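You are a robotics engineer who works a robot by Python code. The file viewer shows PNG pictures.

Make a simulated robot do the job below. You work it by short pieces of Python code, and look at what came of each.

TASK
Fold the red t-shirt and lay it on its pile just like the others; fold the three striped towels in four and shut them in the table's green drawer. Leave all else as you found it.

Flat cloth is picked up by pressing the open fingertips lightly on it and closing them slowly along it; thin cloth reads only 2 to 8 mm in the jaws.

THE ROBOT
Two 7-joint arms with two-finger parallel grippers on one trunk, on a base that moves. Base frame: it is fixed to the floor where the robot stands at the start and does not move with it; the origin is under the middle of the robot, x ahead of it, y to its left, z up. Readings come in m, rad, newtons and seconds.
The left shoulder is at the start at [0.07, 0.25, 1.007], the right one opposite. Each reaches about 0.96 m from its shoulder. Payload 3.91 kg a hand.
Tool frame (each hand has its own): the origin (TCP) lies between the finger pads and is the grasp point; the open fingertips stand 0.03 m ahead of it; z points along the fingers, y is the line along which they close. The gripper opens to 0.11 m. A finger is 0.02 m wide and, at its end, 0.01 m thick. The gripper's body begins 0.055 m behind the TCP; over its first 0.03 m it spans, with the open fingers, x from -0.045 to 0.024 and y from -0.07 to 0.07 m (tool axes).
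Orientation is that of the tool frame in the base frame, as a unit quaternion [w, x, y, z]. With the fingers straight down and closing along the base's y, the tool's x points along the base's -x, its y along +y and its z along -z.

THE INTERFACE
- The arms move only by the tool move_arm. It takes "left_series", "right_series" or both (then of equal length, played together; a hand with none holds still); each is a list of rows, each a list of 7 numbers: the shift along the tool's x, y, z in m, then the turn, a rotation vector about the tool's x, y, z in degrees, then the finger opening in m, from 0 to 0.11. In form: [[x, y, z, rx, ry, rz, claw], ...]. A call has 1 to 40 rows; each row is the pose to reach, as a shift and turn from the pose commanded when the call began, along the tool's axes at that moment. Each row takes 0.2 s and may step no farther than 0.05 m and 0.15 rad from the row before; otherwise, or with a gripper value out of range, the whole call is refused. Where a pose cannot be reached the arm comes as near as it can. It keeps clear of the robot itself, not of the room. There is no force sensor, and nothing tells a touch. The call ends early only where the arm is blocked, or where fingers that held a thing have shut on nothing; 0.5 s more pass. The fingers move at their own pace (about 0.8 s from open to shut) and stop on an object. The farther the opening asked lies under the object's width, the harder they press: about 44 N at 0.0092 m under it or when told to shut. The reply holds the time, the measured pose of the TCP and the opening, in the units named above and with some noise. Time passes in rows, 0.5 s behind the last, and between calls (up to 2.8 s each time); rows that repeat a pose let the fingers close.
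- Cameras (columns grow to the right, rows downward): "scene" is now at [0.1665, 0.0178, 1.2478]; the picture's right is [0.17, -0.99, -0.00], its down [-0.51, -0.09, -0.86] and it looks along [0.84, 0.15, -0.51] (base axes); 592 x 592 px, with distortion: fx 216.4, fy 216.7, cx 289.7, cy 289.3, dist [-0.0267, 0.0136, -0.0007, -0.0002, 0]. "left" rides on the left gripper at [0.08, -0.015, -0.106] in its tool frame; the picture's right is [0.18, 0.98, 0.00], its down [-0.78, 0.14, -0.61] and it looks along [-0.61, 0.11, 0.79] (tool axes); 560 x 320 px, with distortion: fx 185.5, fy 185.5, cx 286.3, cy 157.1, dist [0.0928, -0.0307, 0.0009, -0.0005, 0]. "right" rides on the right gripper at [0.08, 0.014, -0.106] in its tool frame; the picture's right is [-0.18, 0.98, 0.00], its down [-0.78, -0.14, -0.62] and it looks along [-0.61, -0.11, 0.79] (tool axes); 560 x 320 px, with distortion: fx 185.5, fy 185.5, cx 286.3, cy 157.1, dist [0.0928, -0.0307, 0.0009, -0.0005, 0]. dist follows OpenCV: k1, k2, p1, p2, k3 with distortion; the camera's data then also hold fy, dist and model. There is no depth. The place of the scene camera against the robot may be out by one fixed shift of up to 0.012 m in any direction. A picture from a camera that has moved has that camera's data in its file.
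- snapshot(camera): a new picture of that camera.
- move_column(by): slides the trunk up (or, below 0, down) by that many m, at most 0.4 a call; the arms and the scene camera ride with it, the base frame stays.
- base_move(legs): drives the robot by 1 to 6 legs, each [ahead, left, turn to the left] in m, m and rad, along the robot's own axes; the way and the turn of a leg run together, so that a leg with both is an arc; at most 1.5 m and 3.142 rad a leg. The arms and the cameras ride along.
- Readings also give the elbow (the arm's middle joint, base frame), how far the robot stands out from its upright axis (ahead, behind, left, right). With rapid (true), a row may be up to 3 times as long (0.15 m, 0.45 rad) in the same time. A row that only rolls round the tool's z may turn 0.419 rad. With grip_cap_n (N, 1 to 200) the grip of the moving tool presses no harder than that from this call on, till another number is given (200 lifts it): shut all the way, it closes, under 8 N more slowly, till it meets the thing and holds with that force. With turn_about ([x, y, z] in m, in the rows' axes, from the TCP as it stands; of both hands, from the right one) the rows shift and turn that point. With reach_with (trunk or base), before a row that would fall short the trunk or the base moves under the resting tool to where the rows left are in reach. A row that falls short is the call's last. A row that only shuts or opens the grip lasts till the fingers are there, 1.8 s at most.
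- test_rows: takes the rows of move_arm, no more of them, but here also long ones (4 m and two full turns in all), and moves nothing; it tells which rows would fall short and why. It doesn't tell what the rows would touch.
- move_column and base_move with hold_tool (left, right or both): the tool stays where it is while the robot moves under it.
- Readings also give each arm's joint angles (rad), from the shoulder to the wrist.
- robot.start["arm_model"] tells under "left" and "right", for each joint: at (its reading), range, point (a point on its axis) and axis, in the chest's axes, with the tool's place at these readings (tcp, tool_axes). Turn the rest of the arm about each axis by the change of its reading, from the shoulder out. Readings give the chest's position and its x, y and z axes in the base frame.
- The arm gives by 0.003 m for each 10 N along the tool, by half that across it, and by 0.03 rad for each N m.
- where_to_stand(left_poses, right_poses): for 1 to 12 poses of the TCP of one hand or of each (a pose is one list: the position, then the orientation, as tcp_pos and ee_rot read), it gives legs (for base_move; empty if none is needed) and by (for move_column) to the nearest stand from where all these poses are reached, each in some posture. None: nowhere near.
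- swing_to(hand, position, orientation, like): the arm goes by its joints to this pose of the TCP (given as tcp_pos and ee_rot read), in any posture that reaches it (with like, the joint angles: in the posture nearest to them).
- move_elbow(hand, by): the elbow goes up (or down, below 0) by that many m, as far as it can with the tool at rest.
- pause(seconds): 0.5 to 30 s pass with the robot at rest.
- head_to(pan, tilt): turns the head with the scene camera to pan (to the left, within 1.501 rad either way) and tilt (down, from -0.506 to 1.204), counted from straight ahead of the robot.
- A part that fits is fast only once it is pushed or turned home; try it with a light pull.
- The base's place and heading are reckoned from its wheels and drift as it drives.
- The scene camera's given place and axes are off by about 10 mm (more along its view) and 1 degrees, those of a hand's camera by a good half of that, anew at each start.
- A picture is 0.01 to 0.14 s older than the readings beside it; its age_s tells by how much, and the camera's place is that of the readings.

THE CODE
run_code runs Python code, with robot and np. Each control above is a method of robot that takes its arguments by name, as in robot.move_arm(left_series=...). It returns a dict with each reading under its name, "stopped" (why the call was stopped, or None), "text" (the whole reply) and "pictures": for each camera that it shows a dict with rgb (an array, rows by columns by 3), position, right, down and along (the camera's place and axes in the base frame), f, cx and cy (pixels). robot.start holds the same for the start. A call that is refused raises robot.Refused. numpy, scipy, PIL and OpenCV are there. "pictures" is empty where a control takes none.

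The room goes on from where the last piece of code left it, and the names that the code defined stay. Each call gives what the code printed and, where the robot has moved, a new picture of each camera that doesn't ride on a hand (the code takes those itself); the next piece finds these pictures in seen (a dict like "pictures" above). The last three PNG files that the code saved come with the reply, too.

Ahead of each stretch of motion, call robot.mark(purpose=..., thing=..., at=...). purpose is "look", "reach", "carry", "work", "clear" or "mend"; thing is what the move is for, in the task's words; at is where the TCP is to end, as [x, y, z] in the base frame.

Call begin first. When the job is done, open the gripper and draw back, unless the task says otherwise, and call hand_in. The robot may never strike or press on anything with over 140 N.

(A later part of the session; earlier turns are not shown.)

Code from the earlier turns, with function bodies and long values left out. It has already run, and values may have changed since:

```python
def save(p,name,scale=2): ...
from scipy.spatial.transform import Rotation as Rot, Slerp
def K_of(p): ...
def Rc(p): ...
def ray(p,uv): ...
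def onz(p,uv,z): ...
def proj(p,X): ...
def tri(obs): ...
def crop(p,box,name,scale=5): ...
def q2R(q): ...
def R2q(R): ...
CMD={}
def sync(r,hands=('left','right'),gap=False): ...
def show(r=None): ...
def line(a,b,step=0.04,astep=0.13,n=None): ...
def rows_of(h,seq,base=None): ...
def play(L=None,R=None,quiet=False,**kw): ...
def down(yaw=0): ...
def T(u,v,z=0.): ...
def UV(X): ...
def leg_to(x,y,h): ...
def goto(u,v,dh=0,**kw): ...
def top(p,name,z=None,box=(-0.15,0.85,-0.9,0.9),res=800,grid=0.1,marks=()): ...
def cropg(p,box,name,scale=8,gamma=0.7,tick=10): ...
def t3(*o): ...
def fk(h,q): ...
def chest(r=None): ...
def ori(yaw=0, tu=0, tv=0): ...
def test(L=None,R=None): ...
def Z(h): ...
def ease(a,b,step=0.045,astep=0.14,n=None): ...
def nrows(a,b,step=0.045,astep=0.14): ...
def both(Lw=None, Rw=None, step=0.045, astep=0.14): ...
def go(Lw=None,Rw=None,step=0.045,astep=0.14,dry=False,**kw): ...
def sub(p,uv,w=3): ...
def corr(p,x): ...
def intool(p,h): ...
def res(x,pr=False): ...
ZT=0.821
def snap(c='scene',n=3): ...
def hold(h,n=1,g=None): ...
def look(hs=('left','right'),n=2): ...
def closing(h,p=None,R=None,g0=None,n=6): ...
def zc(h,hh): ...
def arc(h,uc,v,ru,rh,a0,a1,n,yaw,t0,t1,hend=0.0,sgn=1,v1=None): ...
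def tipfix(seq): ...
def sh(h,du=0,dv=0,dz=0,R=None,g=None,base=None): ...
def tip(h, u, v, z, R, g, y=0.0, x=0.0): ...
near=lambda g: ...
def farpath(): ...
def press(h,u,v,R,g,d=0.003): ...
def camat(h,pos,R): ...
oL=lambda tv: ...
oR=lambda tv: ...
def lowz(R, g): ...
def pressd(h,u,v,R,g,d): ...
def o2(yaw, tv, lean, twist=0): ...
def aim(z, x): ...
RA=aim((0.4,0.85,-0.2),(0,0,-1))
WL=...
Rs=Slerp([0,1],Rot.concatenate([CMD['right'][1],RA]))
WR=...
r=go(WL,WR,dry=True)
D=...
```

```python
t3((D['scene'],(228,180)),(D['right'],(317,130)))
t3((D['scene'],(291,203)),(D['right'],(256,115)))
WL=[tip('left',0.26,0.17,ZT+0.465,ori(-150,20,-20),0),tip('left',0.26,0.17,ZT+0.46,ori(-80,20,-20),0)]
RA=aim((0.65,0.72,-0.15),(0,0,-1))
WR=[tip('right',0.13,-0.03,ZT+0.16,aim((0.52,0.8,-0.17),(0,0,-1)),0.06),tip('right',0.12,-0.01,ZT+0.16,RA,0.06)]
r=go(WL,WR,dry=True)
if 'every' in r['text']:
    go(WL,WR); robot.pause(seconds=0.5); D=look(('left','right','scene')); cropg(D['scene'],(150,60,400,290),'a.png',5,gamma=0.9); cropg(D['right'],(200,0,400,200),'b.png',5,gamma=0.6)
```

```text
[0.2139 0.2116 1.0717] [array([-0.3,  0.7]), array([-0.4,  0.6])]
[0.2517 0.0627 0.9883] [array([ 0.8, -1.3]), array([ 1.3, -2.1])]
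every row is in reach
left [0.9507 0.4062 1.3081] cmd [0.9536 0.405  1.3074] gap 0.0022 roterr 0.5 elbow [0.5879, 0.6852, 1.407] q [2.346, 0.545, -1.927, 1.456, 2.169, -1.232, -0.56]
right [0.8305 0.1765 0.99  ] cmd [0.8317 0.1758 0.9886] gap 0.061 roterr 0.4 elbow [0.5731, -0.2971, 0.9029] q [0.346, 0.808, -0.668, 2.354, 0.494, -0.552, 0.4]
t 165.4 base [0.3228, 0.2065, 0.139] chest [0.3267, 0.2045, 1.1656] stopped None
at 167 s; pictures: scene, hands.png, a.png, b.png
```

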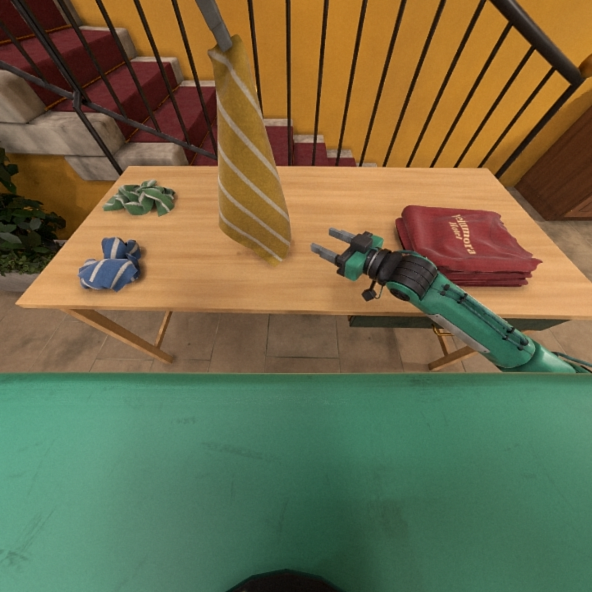

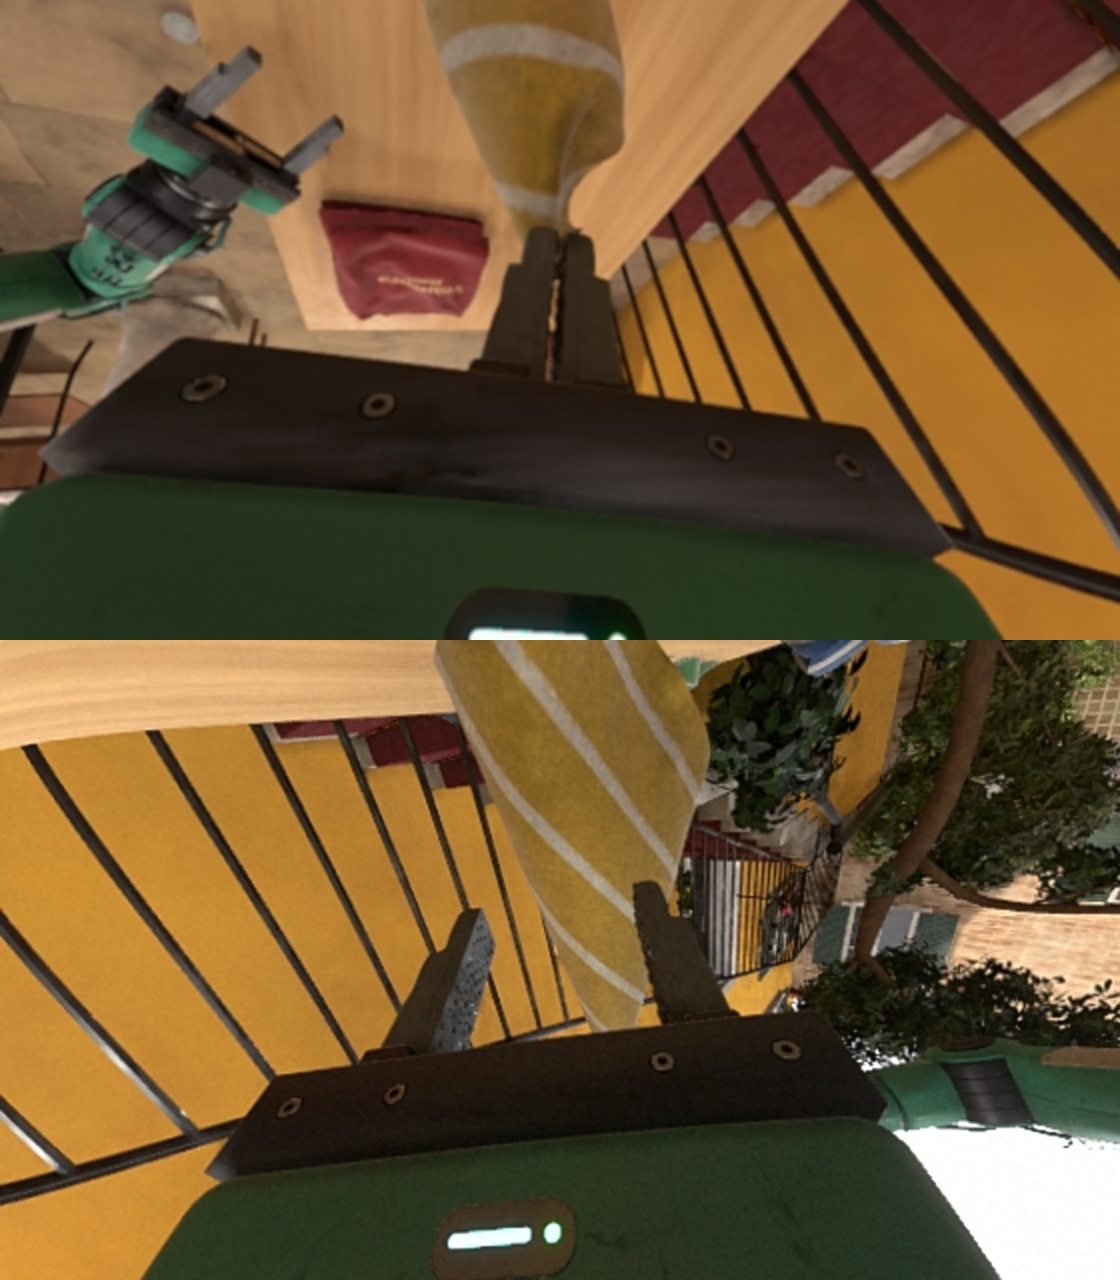

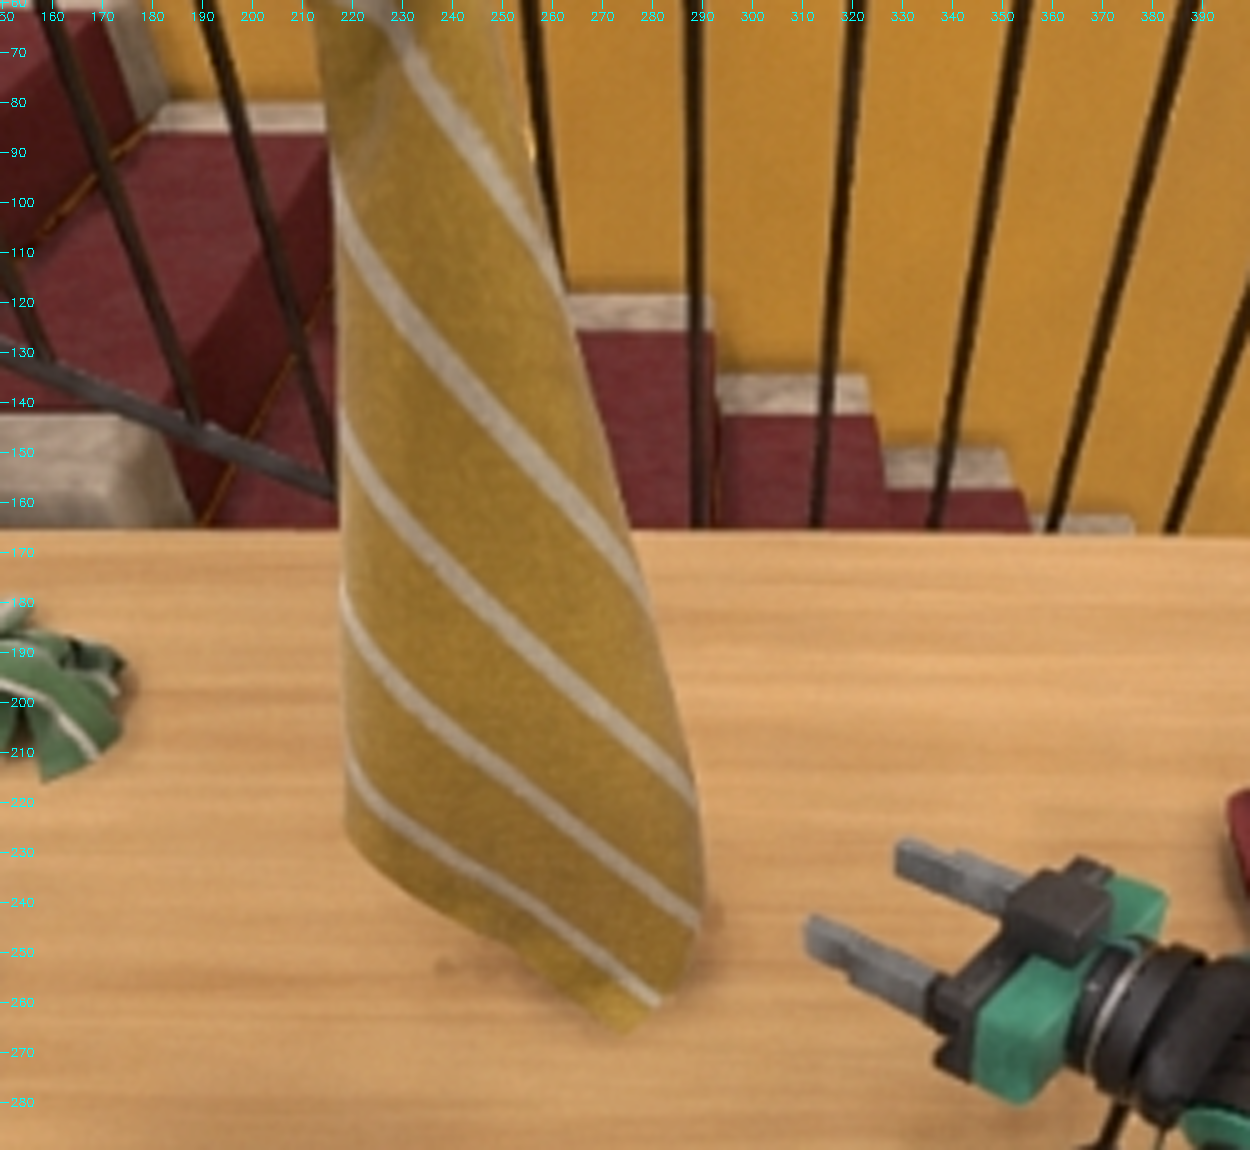

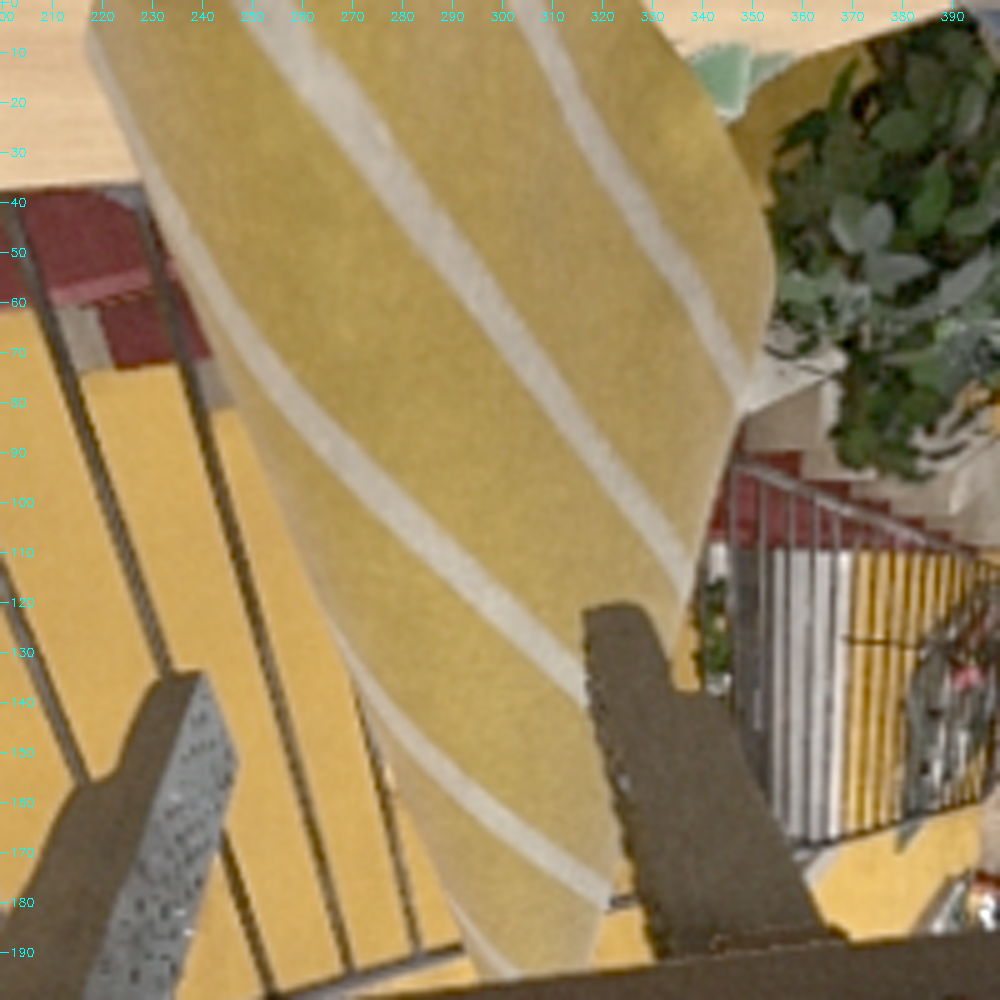

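```python
WL=[tip('left',0.26,0.17,ZT+0.47,ori(-127,20,-20),0)]
RA=aim((0.45,0.85,-0.25),(0,0,-1))
WR=[tip('right',0.15,-0.03,ZT+0.21,RA,0.06)]
r=go(WL,WR,dry=True)
if 'every' in r['text']:
    go(WL,WR); robot.pause(seconds=0.5); D=look(('left','right','scene')); cropg(D['scene'],(150,60,400,290),'a.png',5,gamma=0.9); cropg(D['right'],(200,0,400,200),'b.png',5,gamma=0.6)
```

```text
every row is in reach
left [0.9504 0.4056 1.3183] cmd [0.9536 0.405  1.3174] gap 0.0022 roterr 0.1 elbow [0.5999, 0.691, 1.3891] q [2.276, 0.557, -1.796, 1.433, 2.096, -1.314, -1.347]
right [0.8693 0.1571 1.042 ] cmd [0.8706 0.1569 1.0415] gap 0.061 roterr 0.2 elbow [0.6431, -0.347, 1.0431] q [0.909, 1.052, -1.023, 2.21, 1.354, -0.4, -0.065]
t 168.7 base [0.3227, 0.2065, 0.139] chest [0.3271, 0.2042, 1.1653] stopped None
at 171 s; pictures: scene, hands.png, a.png, b.png
```

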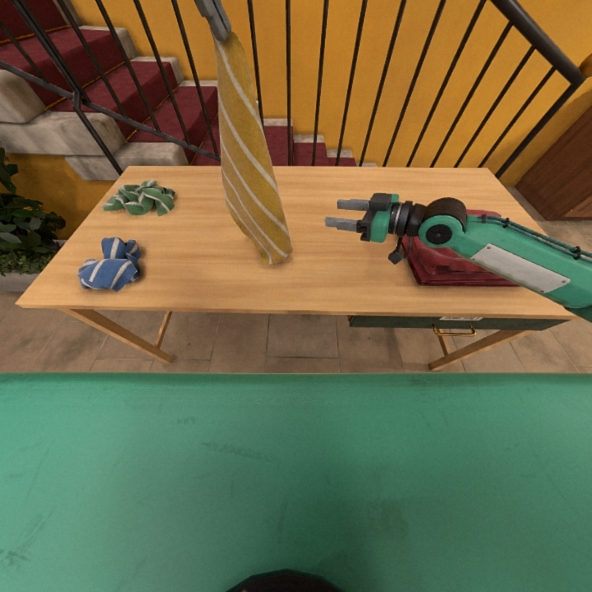

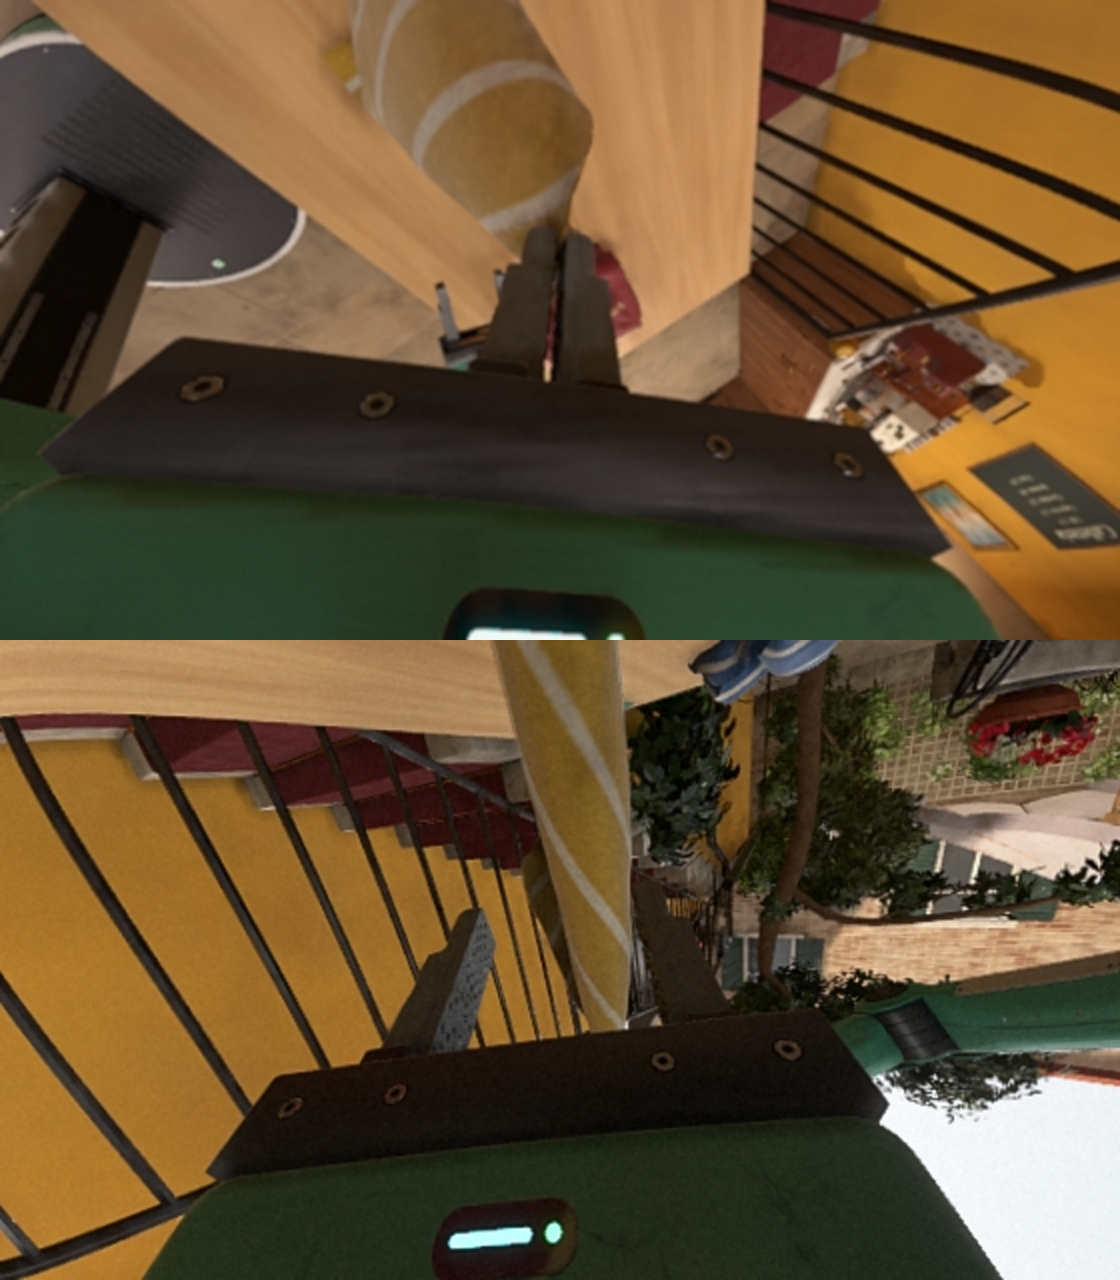

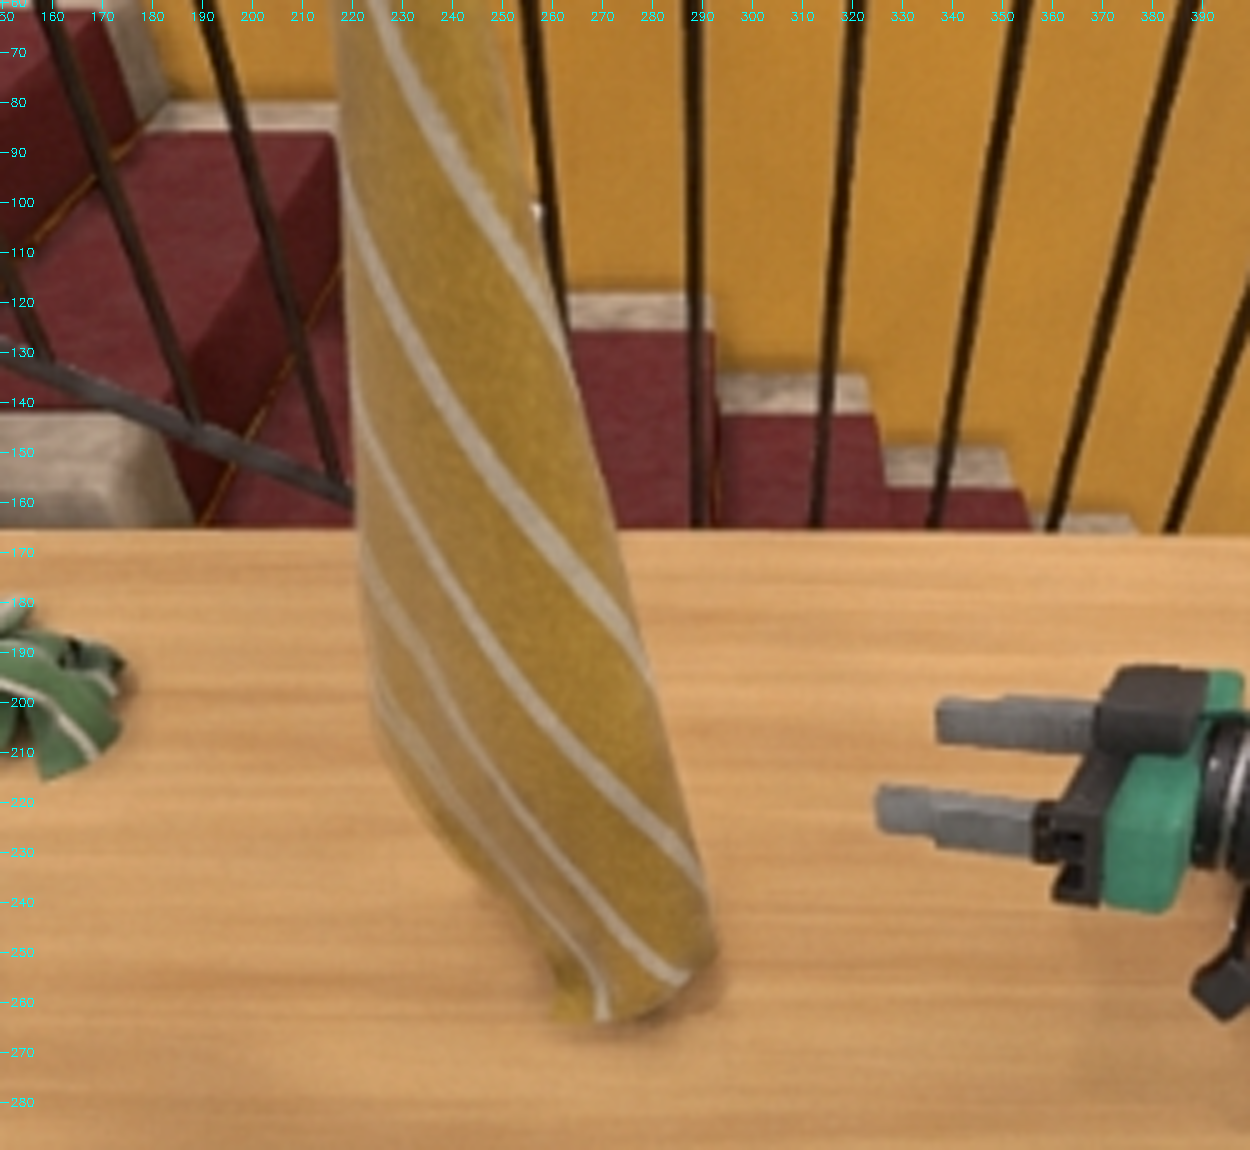

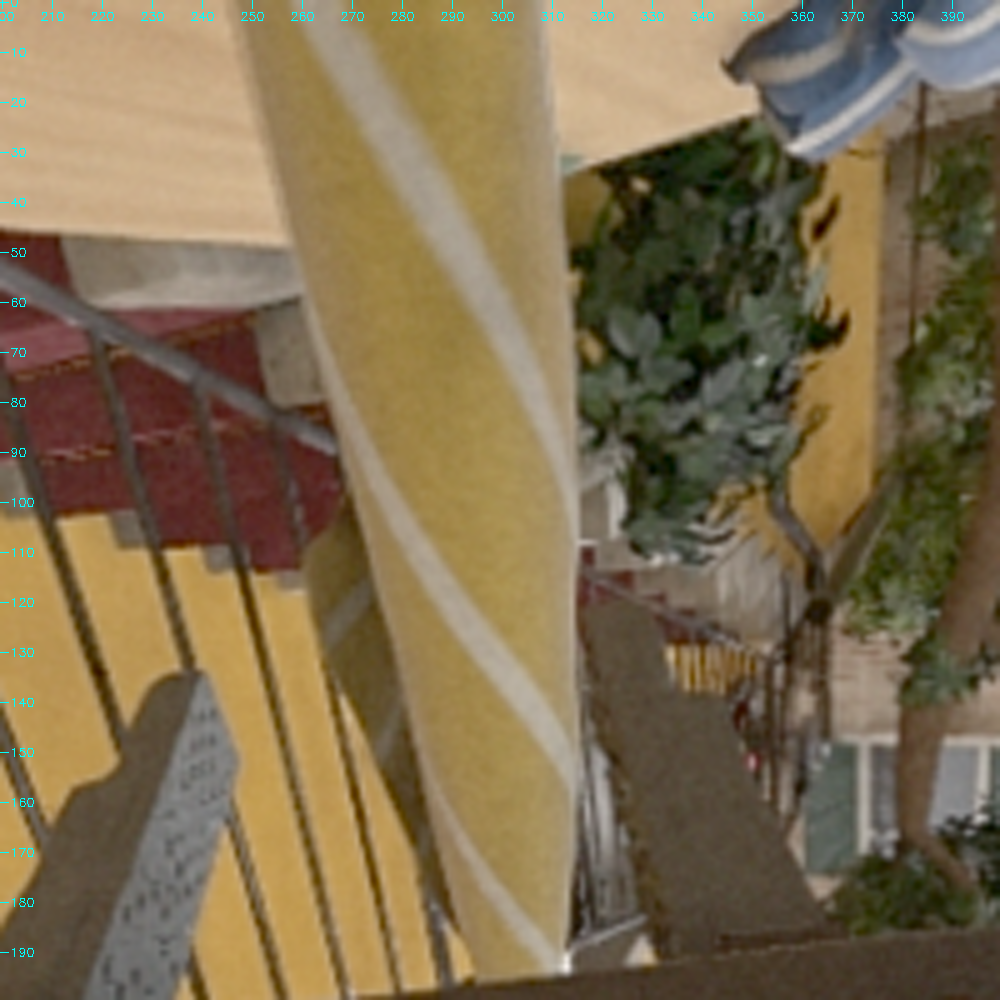

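```python
WL=[tip('left',0.26,0.17,ZT+0.53,ori(-135,20,-20),0)]
WR=[tip('right',0.17,-0.03,ZT+0.25,aim((0.35,0.9,-0.25),(0,0,-1)),0.06)]
r=go(WL,WR,dry=True)
if 'every' in r['text']:
    go(WL,WR,step=0.025); robot.pause(seconds=1.0); D=look(('left','right','scene')); cropg(D['scene'],(150,40,400,270),'a.png',5,gamma=0.9); cropg(D['right'],(200,0,400,200),'b.png',5,gamma=0.6)
```

```text
every row is in reach
left [0.9515 0.405  1.3779] cmd [0.9536 0.405  1.3774] gap 0.0022 roterr 0.3 elbow [0.6011, 0.6679, 1.4081] q [2.32, 0.494, -1.752, 1.281, 2.135, -1.429, -1.527]
right [0.8918 0.1596 1.0828] cmd [0.8937 0.1584 1.0815] gap 0.061 roterr 0.1 elbow [0.6651, -0.3342, 1.0508] q [0.998, 1.005, -0.967, 2.1, 1.773, -0.532, -0.415]
t 174.5 base [0.3228, 0.2065, 0.139] chest [0.3273, 0.2044, 1.1645] stopped None
at 177 s; pictures: scene, hands.png, a.png, b.png
```

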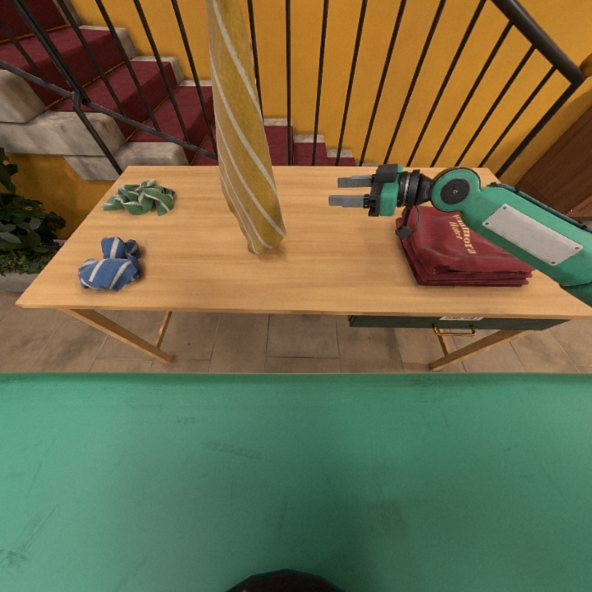

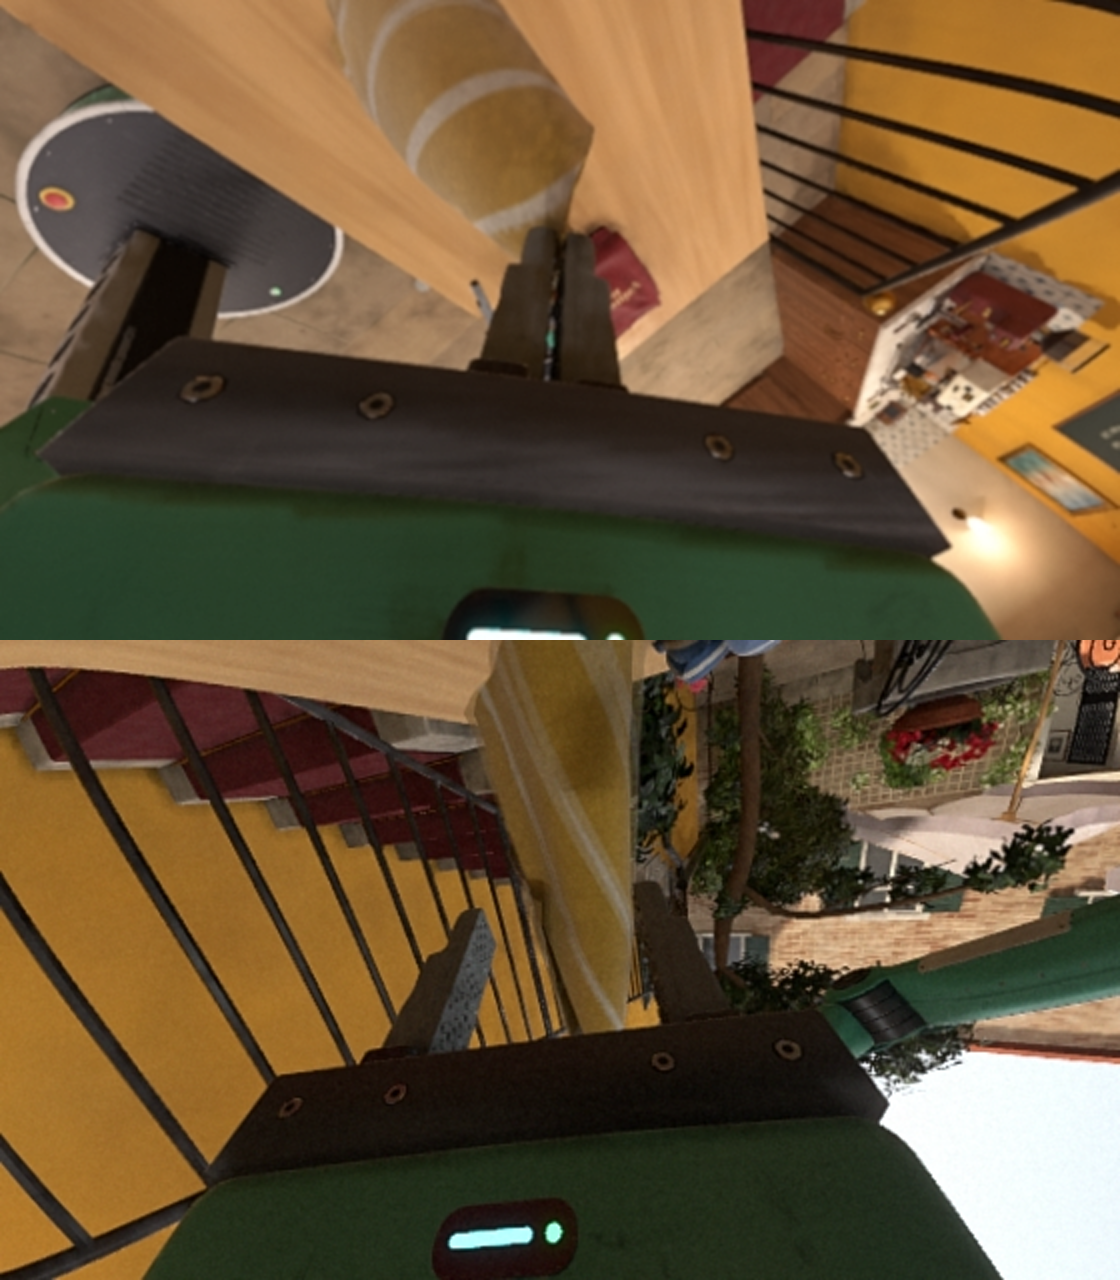

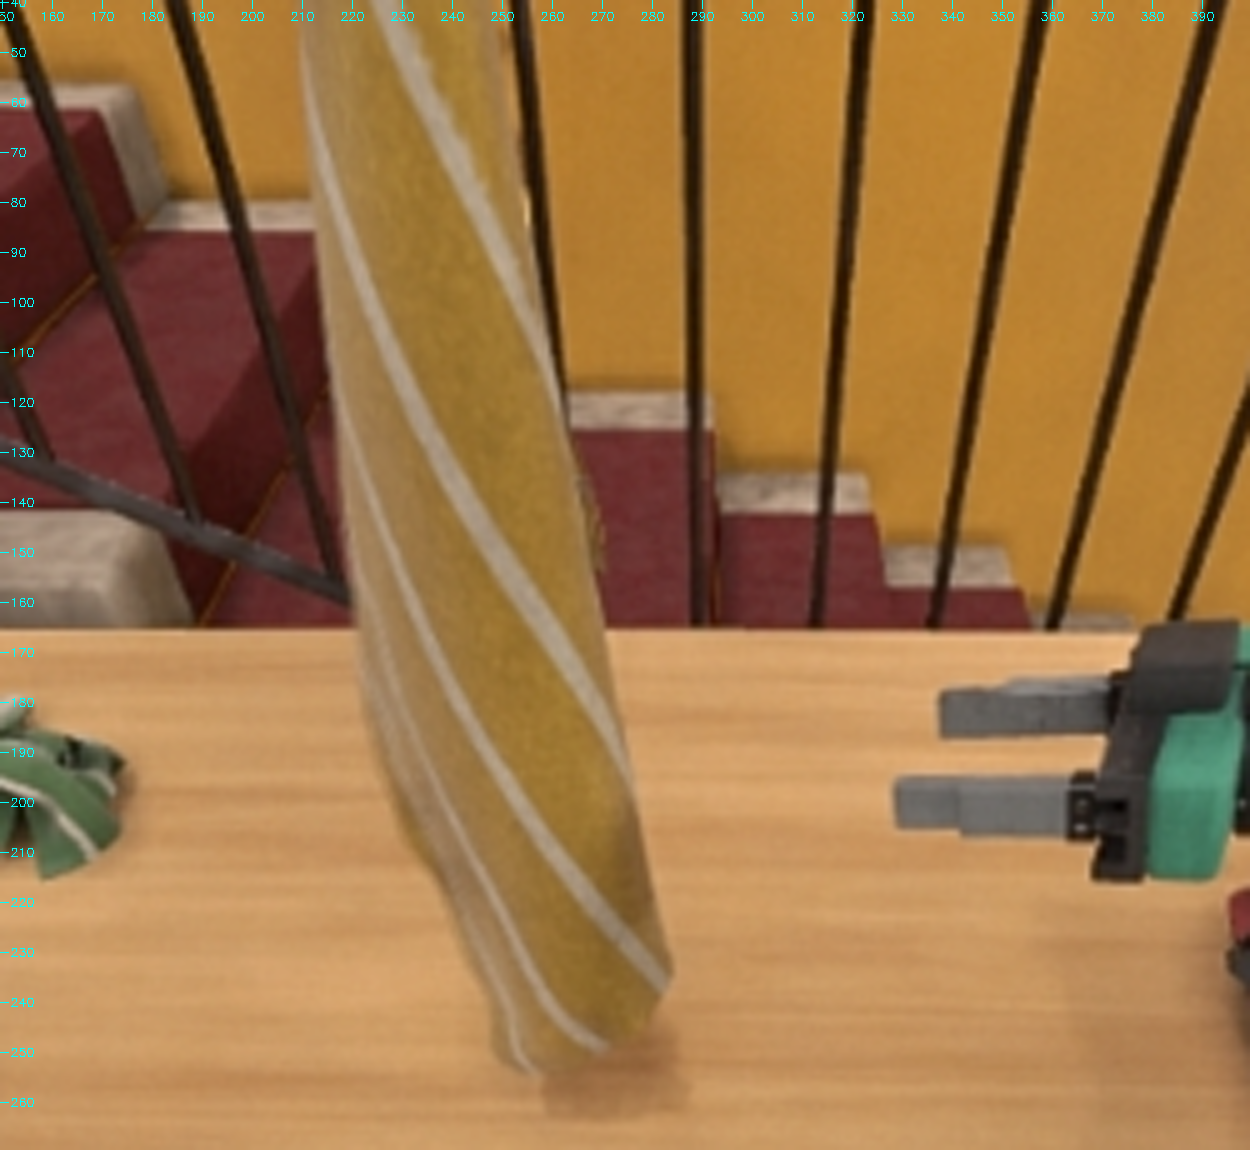

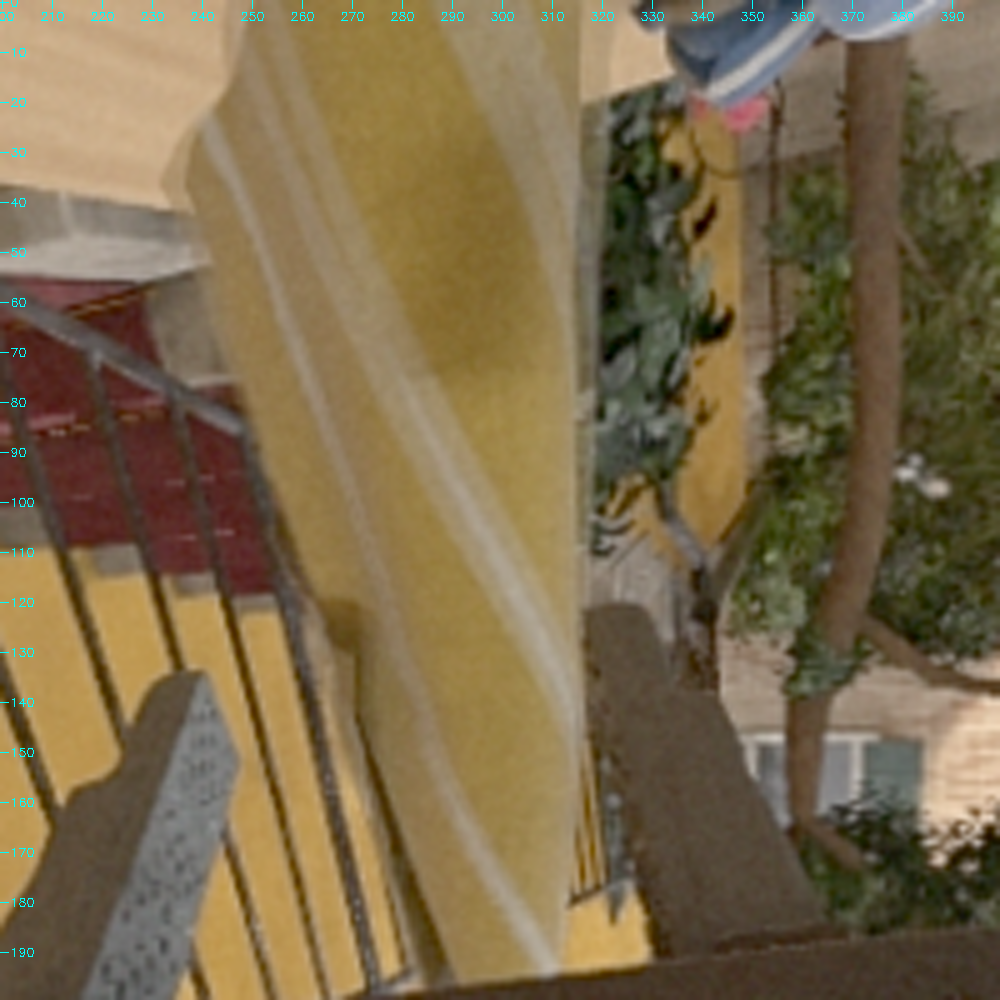

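```python
robot.pause(seconds=3.0)
a=snap('right',1); b=snap('right',1); print(np.abs(a['rgb'].astype(int)-b['rgb']).mean())
D=look(('left','right','scene'),1); cropg(D['scene'],(180,100,340,270),'a.png',6,gamma=0.9); cropg(D['right'],(200,0,400,200),'b.png',5,gamma=0.6)
```

```text
9.595967261904763
at 183 s; pictures: scene, hands.png, a.png, b.png
```

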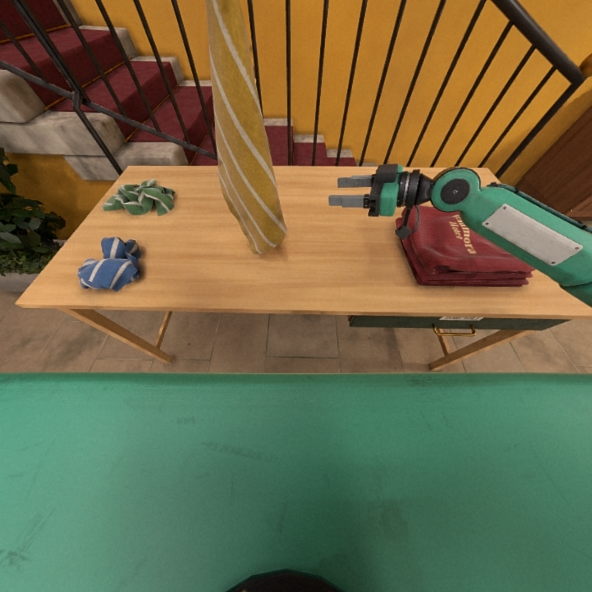

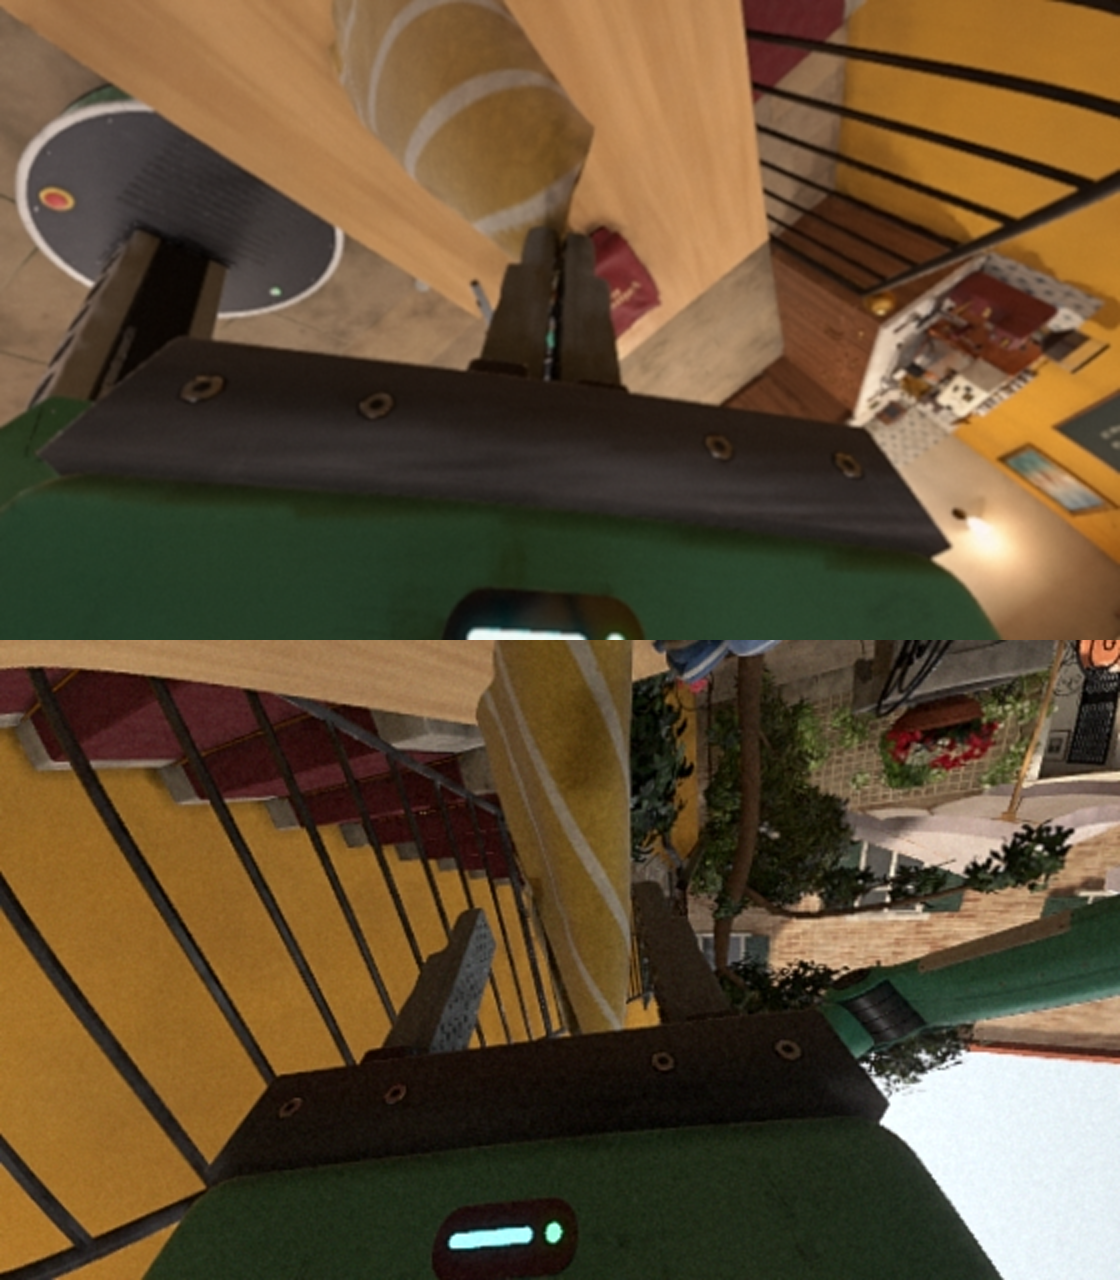

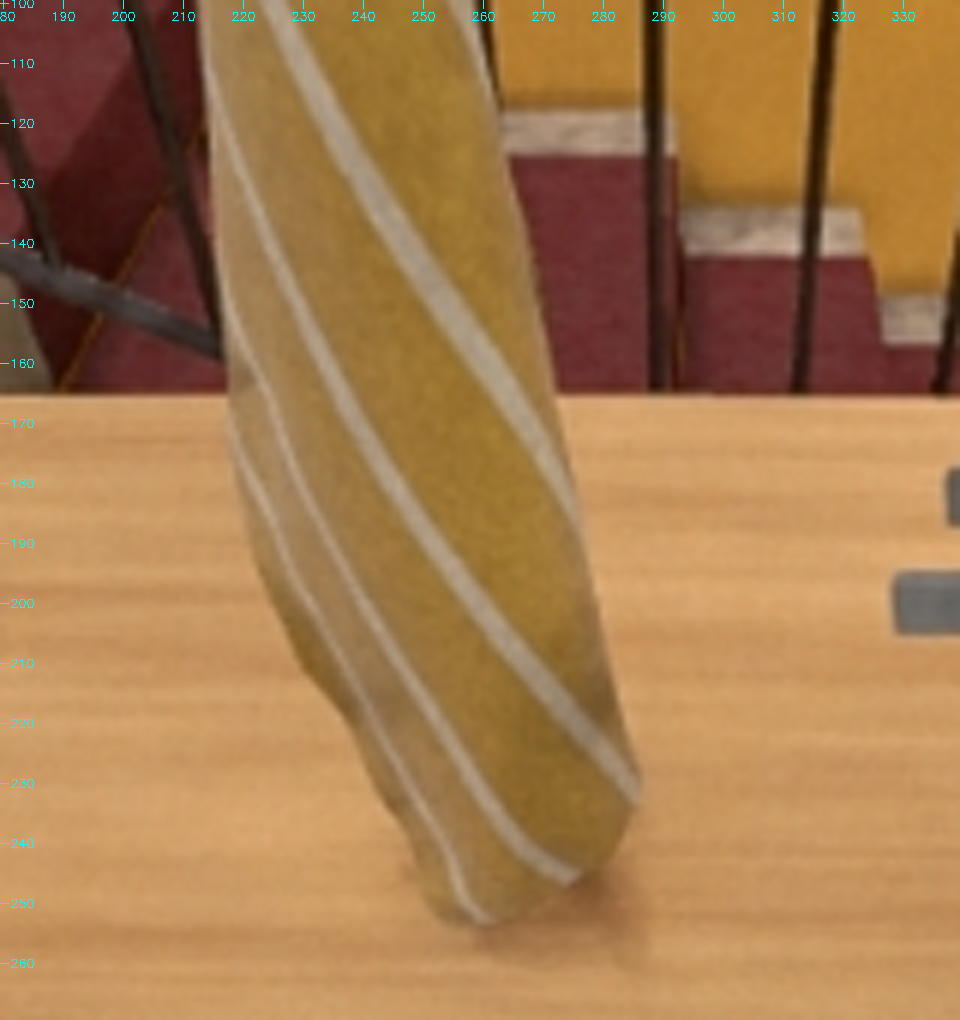

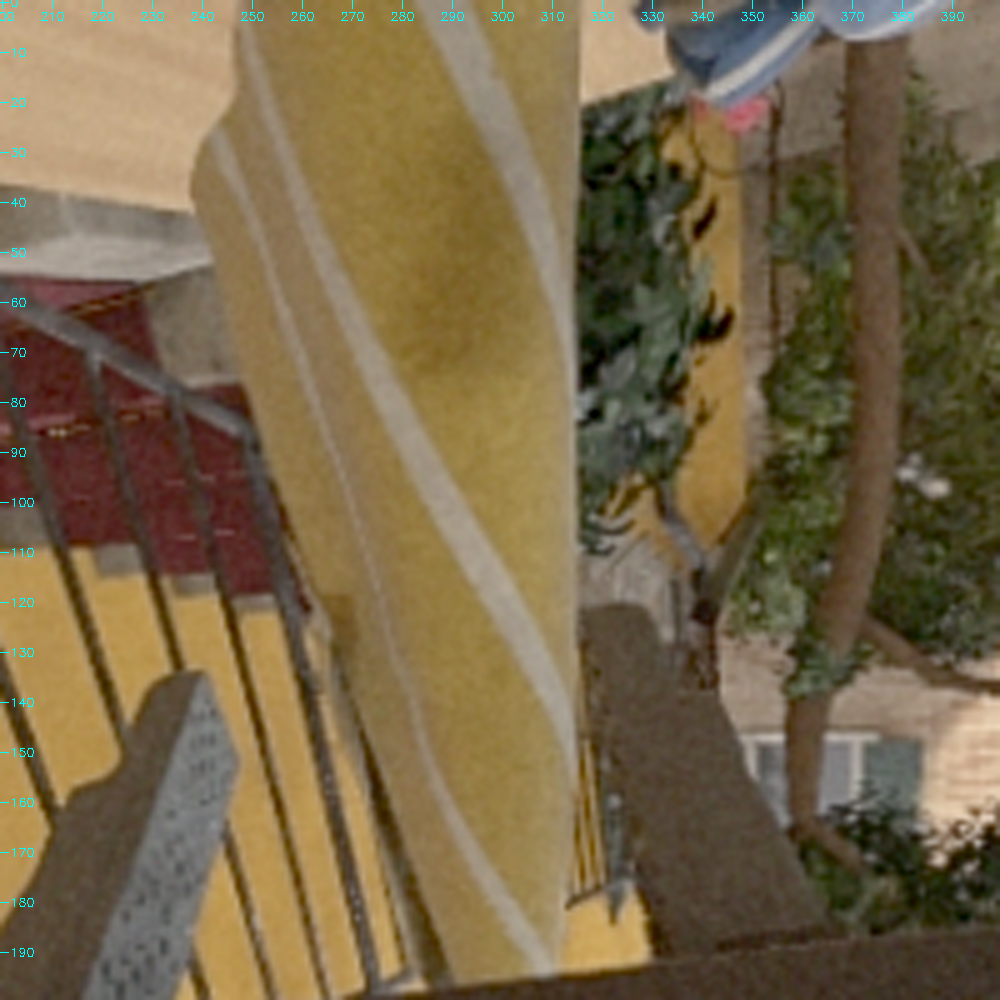

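```python
WL=[tip('left',0.40,0.18,ZT+0.49,ori(-135,30,-15),0),tip('left',0.35,0.19,ZT+0.42,ori(-135,28,-15),0),tip('left',0.17,0.21,ZT+0.24,ori(-135,18,-15),0),tip('left',0.03,0.23,ZT+0.11,ori(-135,5,-15),0)]
Rs=Slerp([0,1],Rot.concatenate([CMD['right'][1],ori(60,5,10)]))
WR=[tip('right',0.18,-0.06,ZT+0.245,Rs(0.25),0.05),tip('right',0.19,-0.08,ZT+0.24,Rs(0.4),0.04),tip('right',0.21,-0.10,ZT+0.22,Rs(0.75),0.035),tip('right',0.22,-0.10,ZT+0.20,Rs(1),0.035)]
r=go(WL,WR,step=0.04,dry=True)
if 'every' in r['text']:
    robot.mark(purpose='work',thing='yellow striped towel',at=WL[-1][0].tolist())
    go(WL,WR,step=0.04); D=look(('left','right','scene')); top(D['scene'],'b.png',box=(-0.1,0.7,-0.3,0.8),res=1100)
```

```text
every row is in reach
left [0.7248 0.4351 0.9595] cmd [0.7256 0.4343 0.9599] gap 0.0022 roterr 0.2 elbow [0.551, 0.7971, 1.2709] q [2.035, 0.913, -2.173, 2.337, 1.588, -0.944, -1.018]
right [0.9555 0.1199 1.0546] cmd [0.9572 0.118  1.0534] gap 0.0341 roterr 0.3 elbow [0.7719, -0.2341, 1.1569] q [1.527, 0.705, -1.309, 1.723, 1.583, -1.616, -0.026]
t 188.1 base [0.3228, 0.2065, 0.141] chest [0.3271, 0.2054, 1.1651] stopped None
at 188 s; pictures: scene, hands.png, b.png
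```

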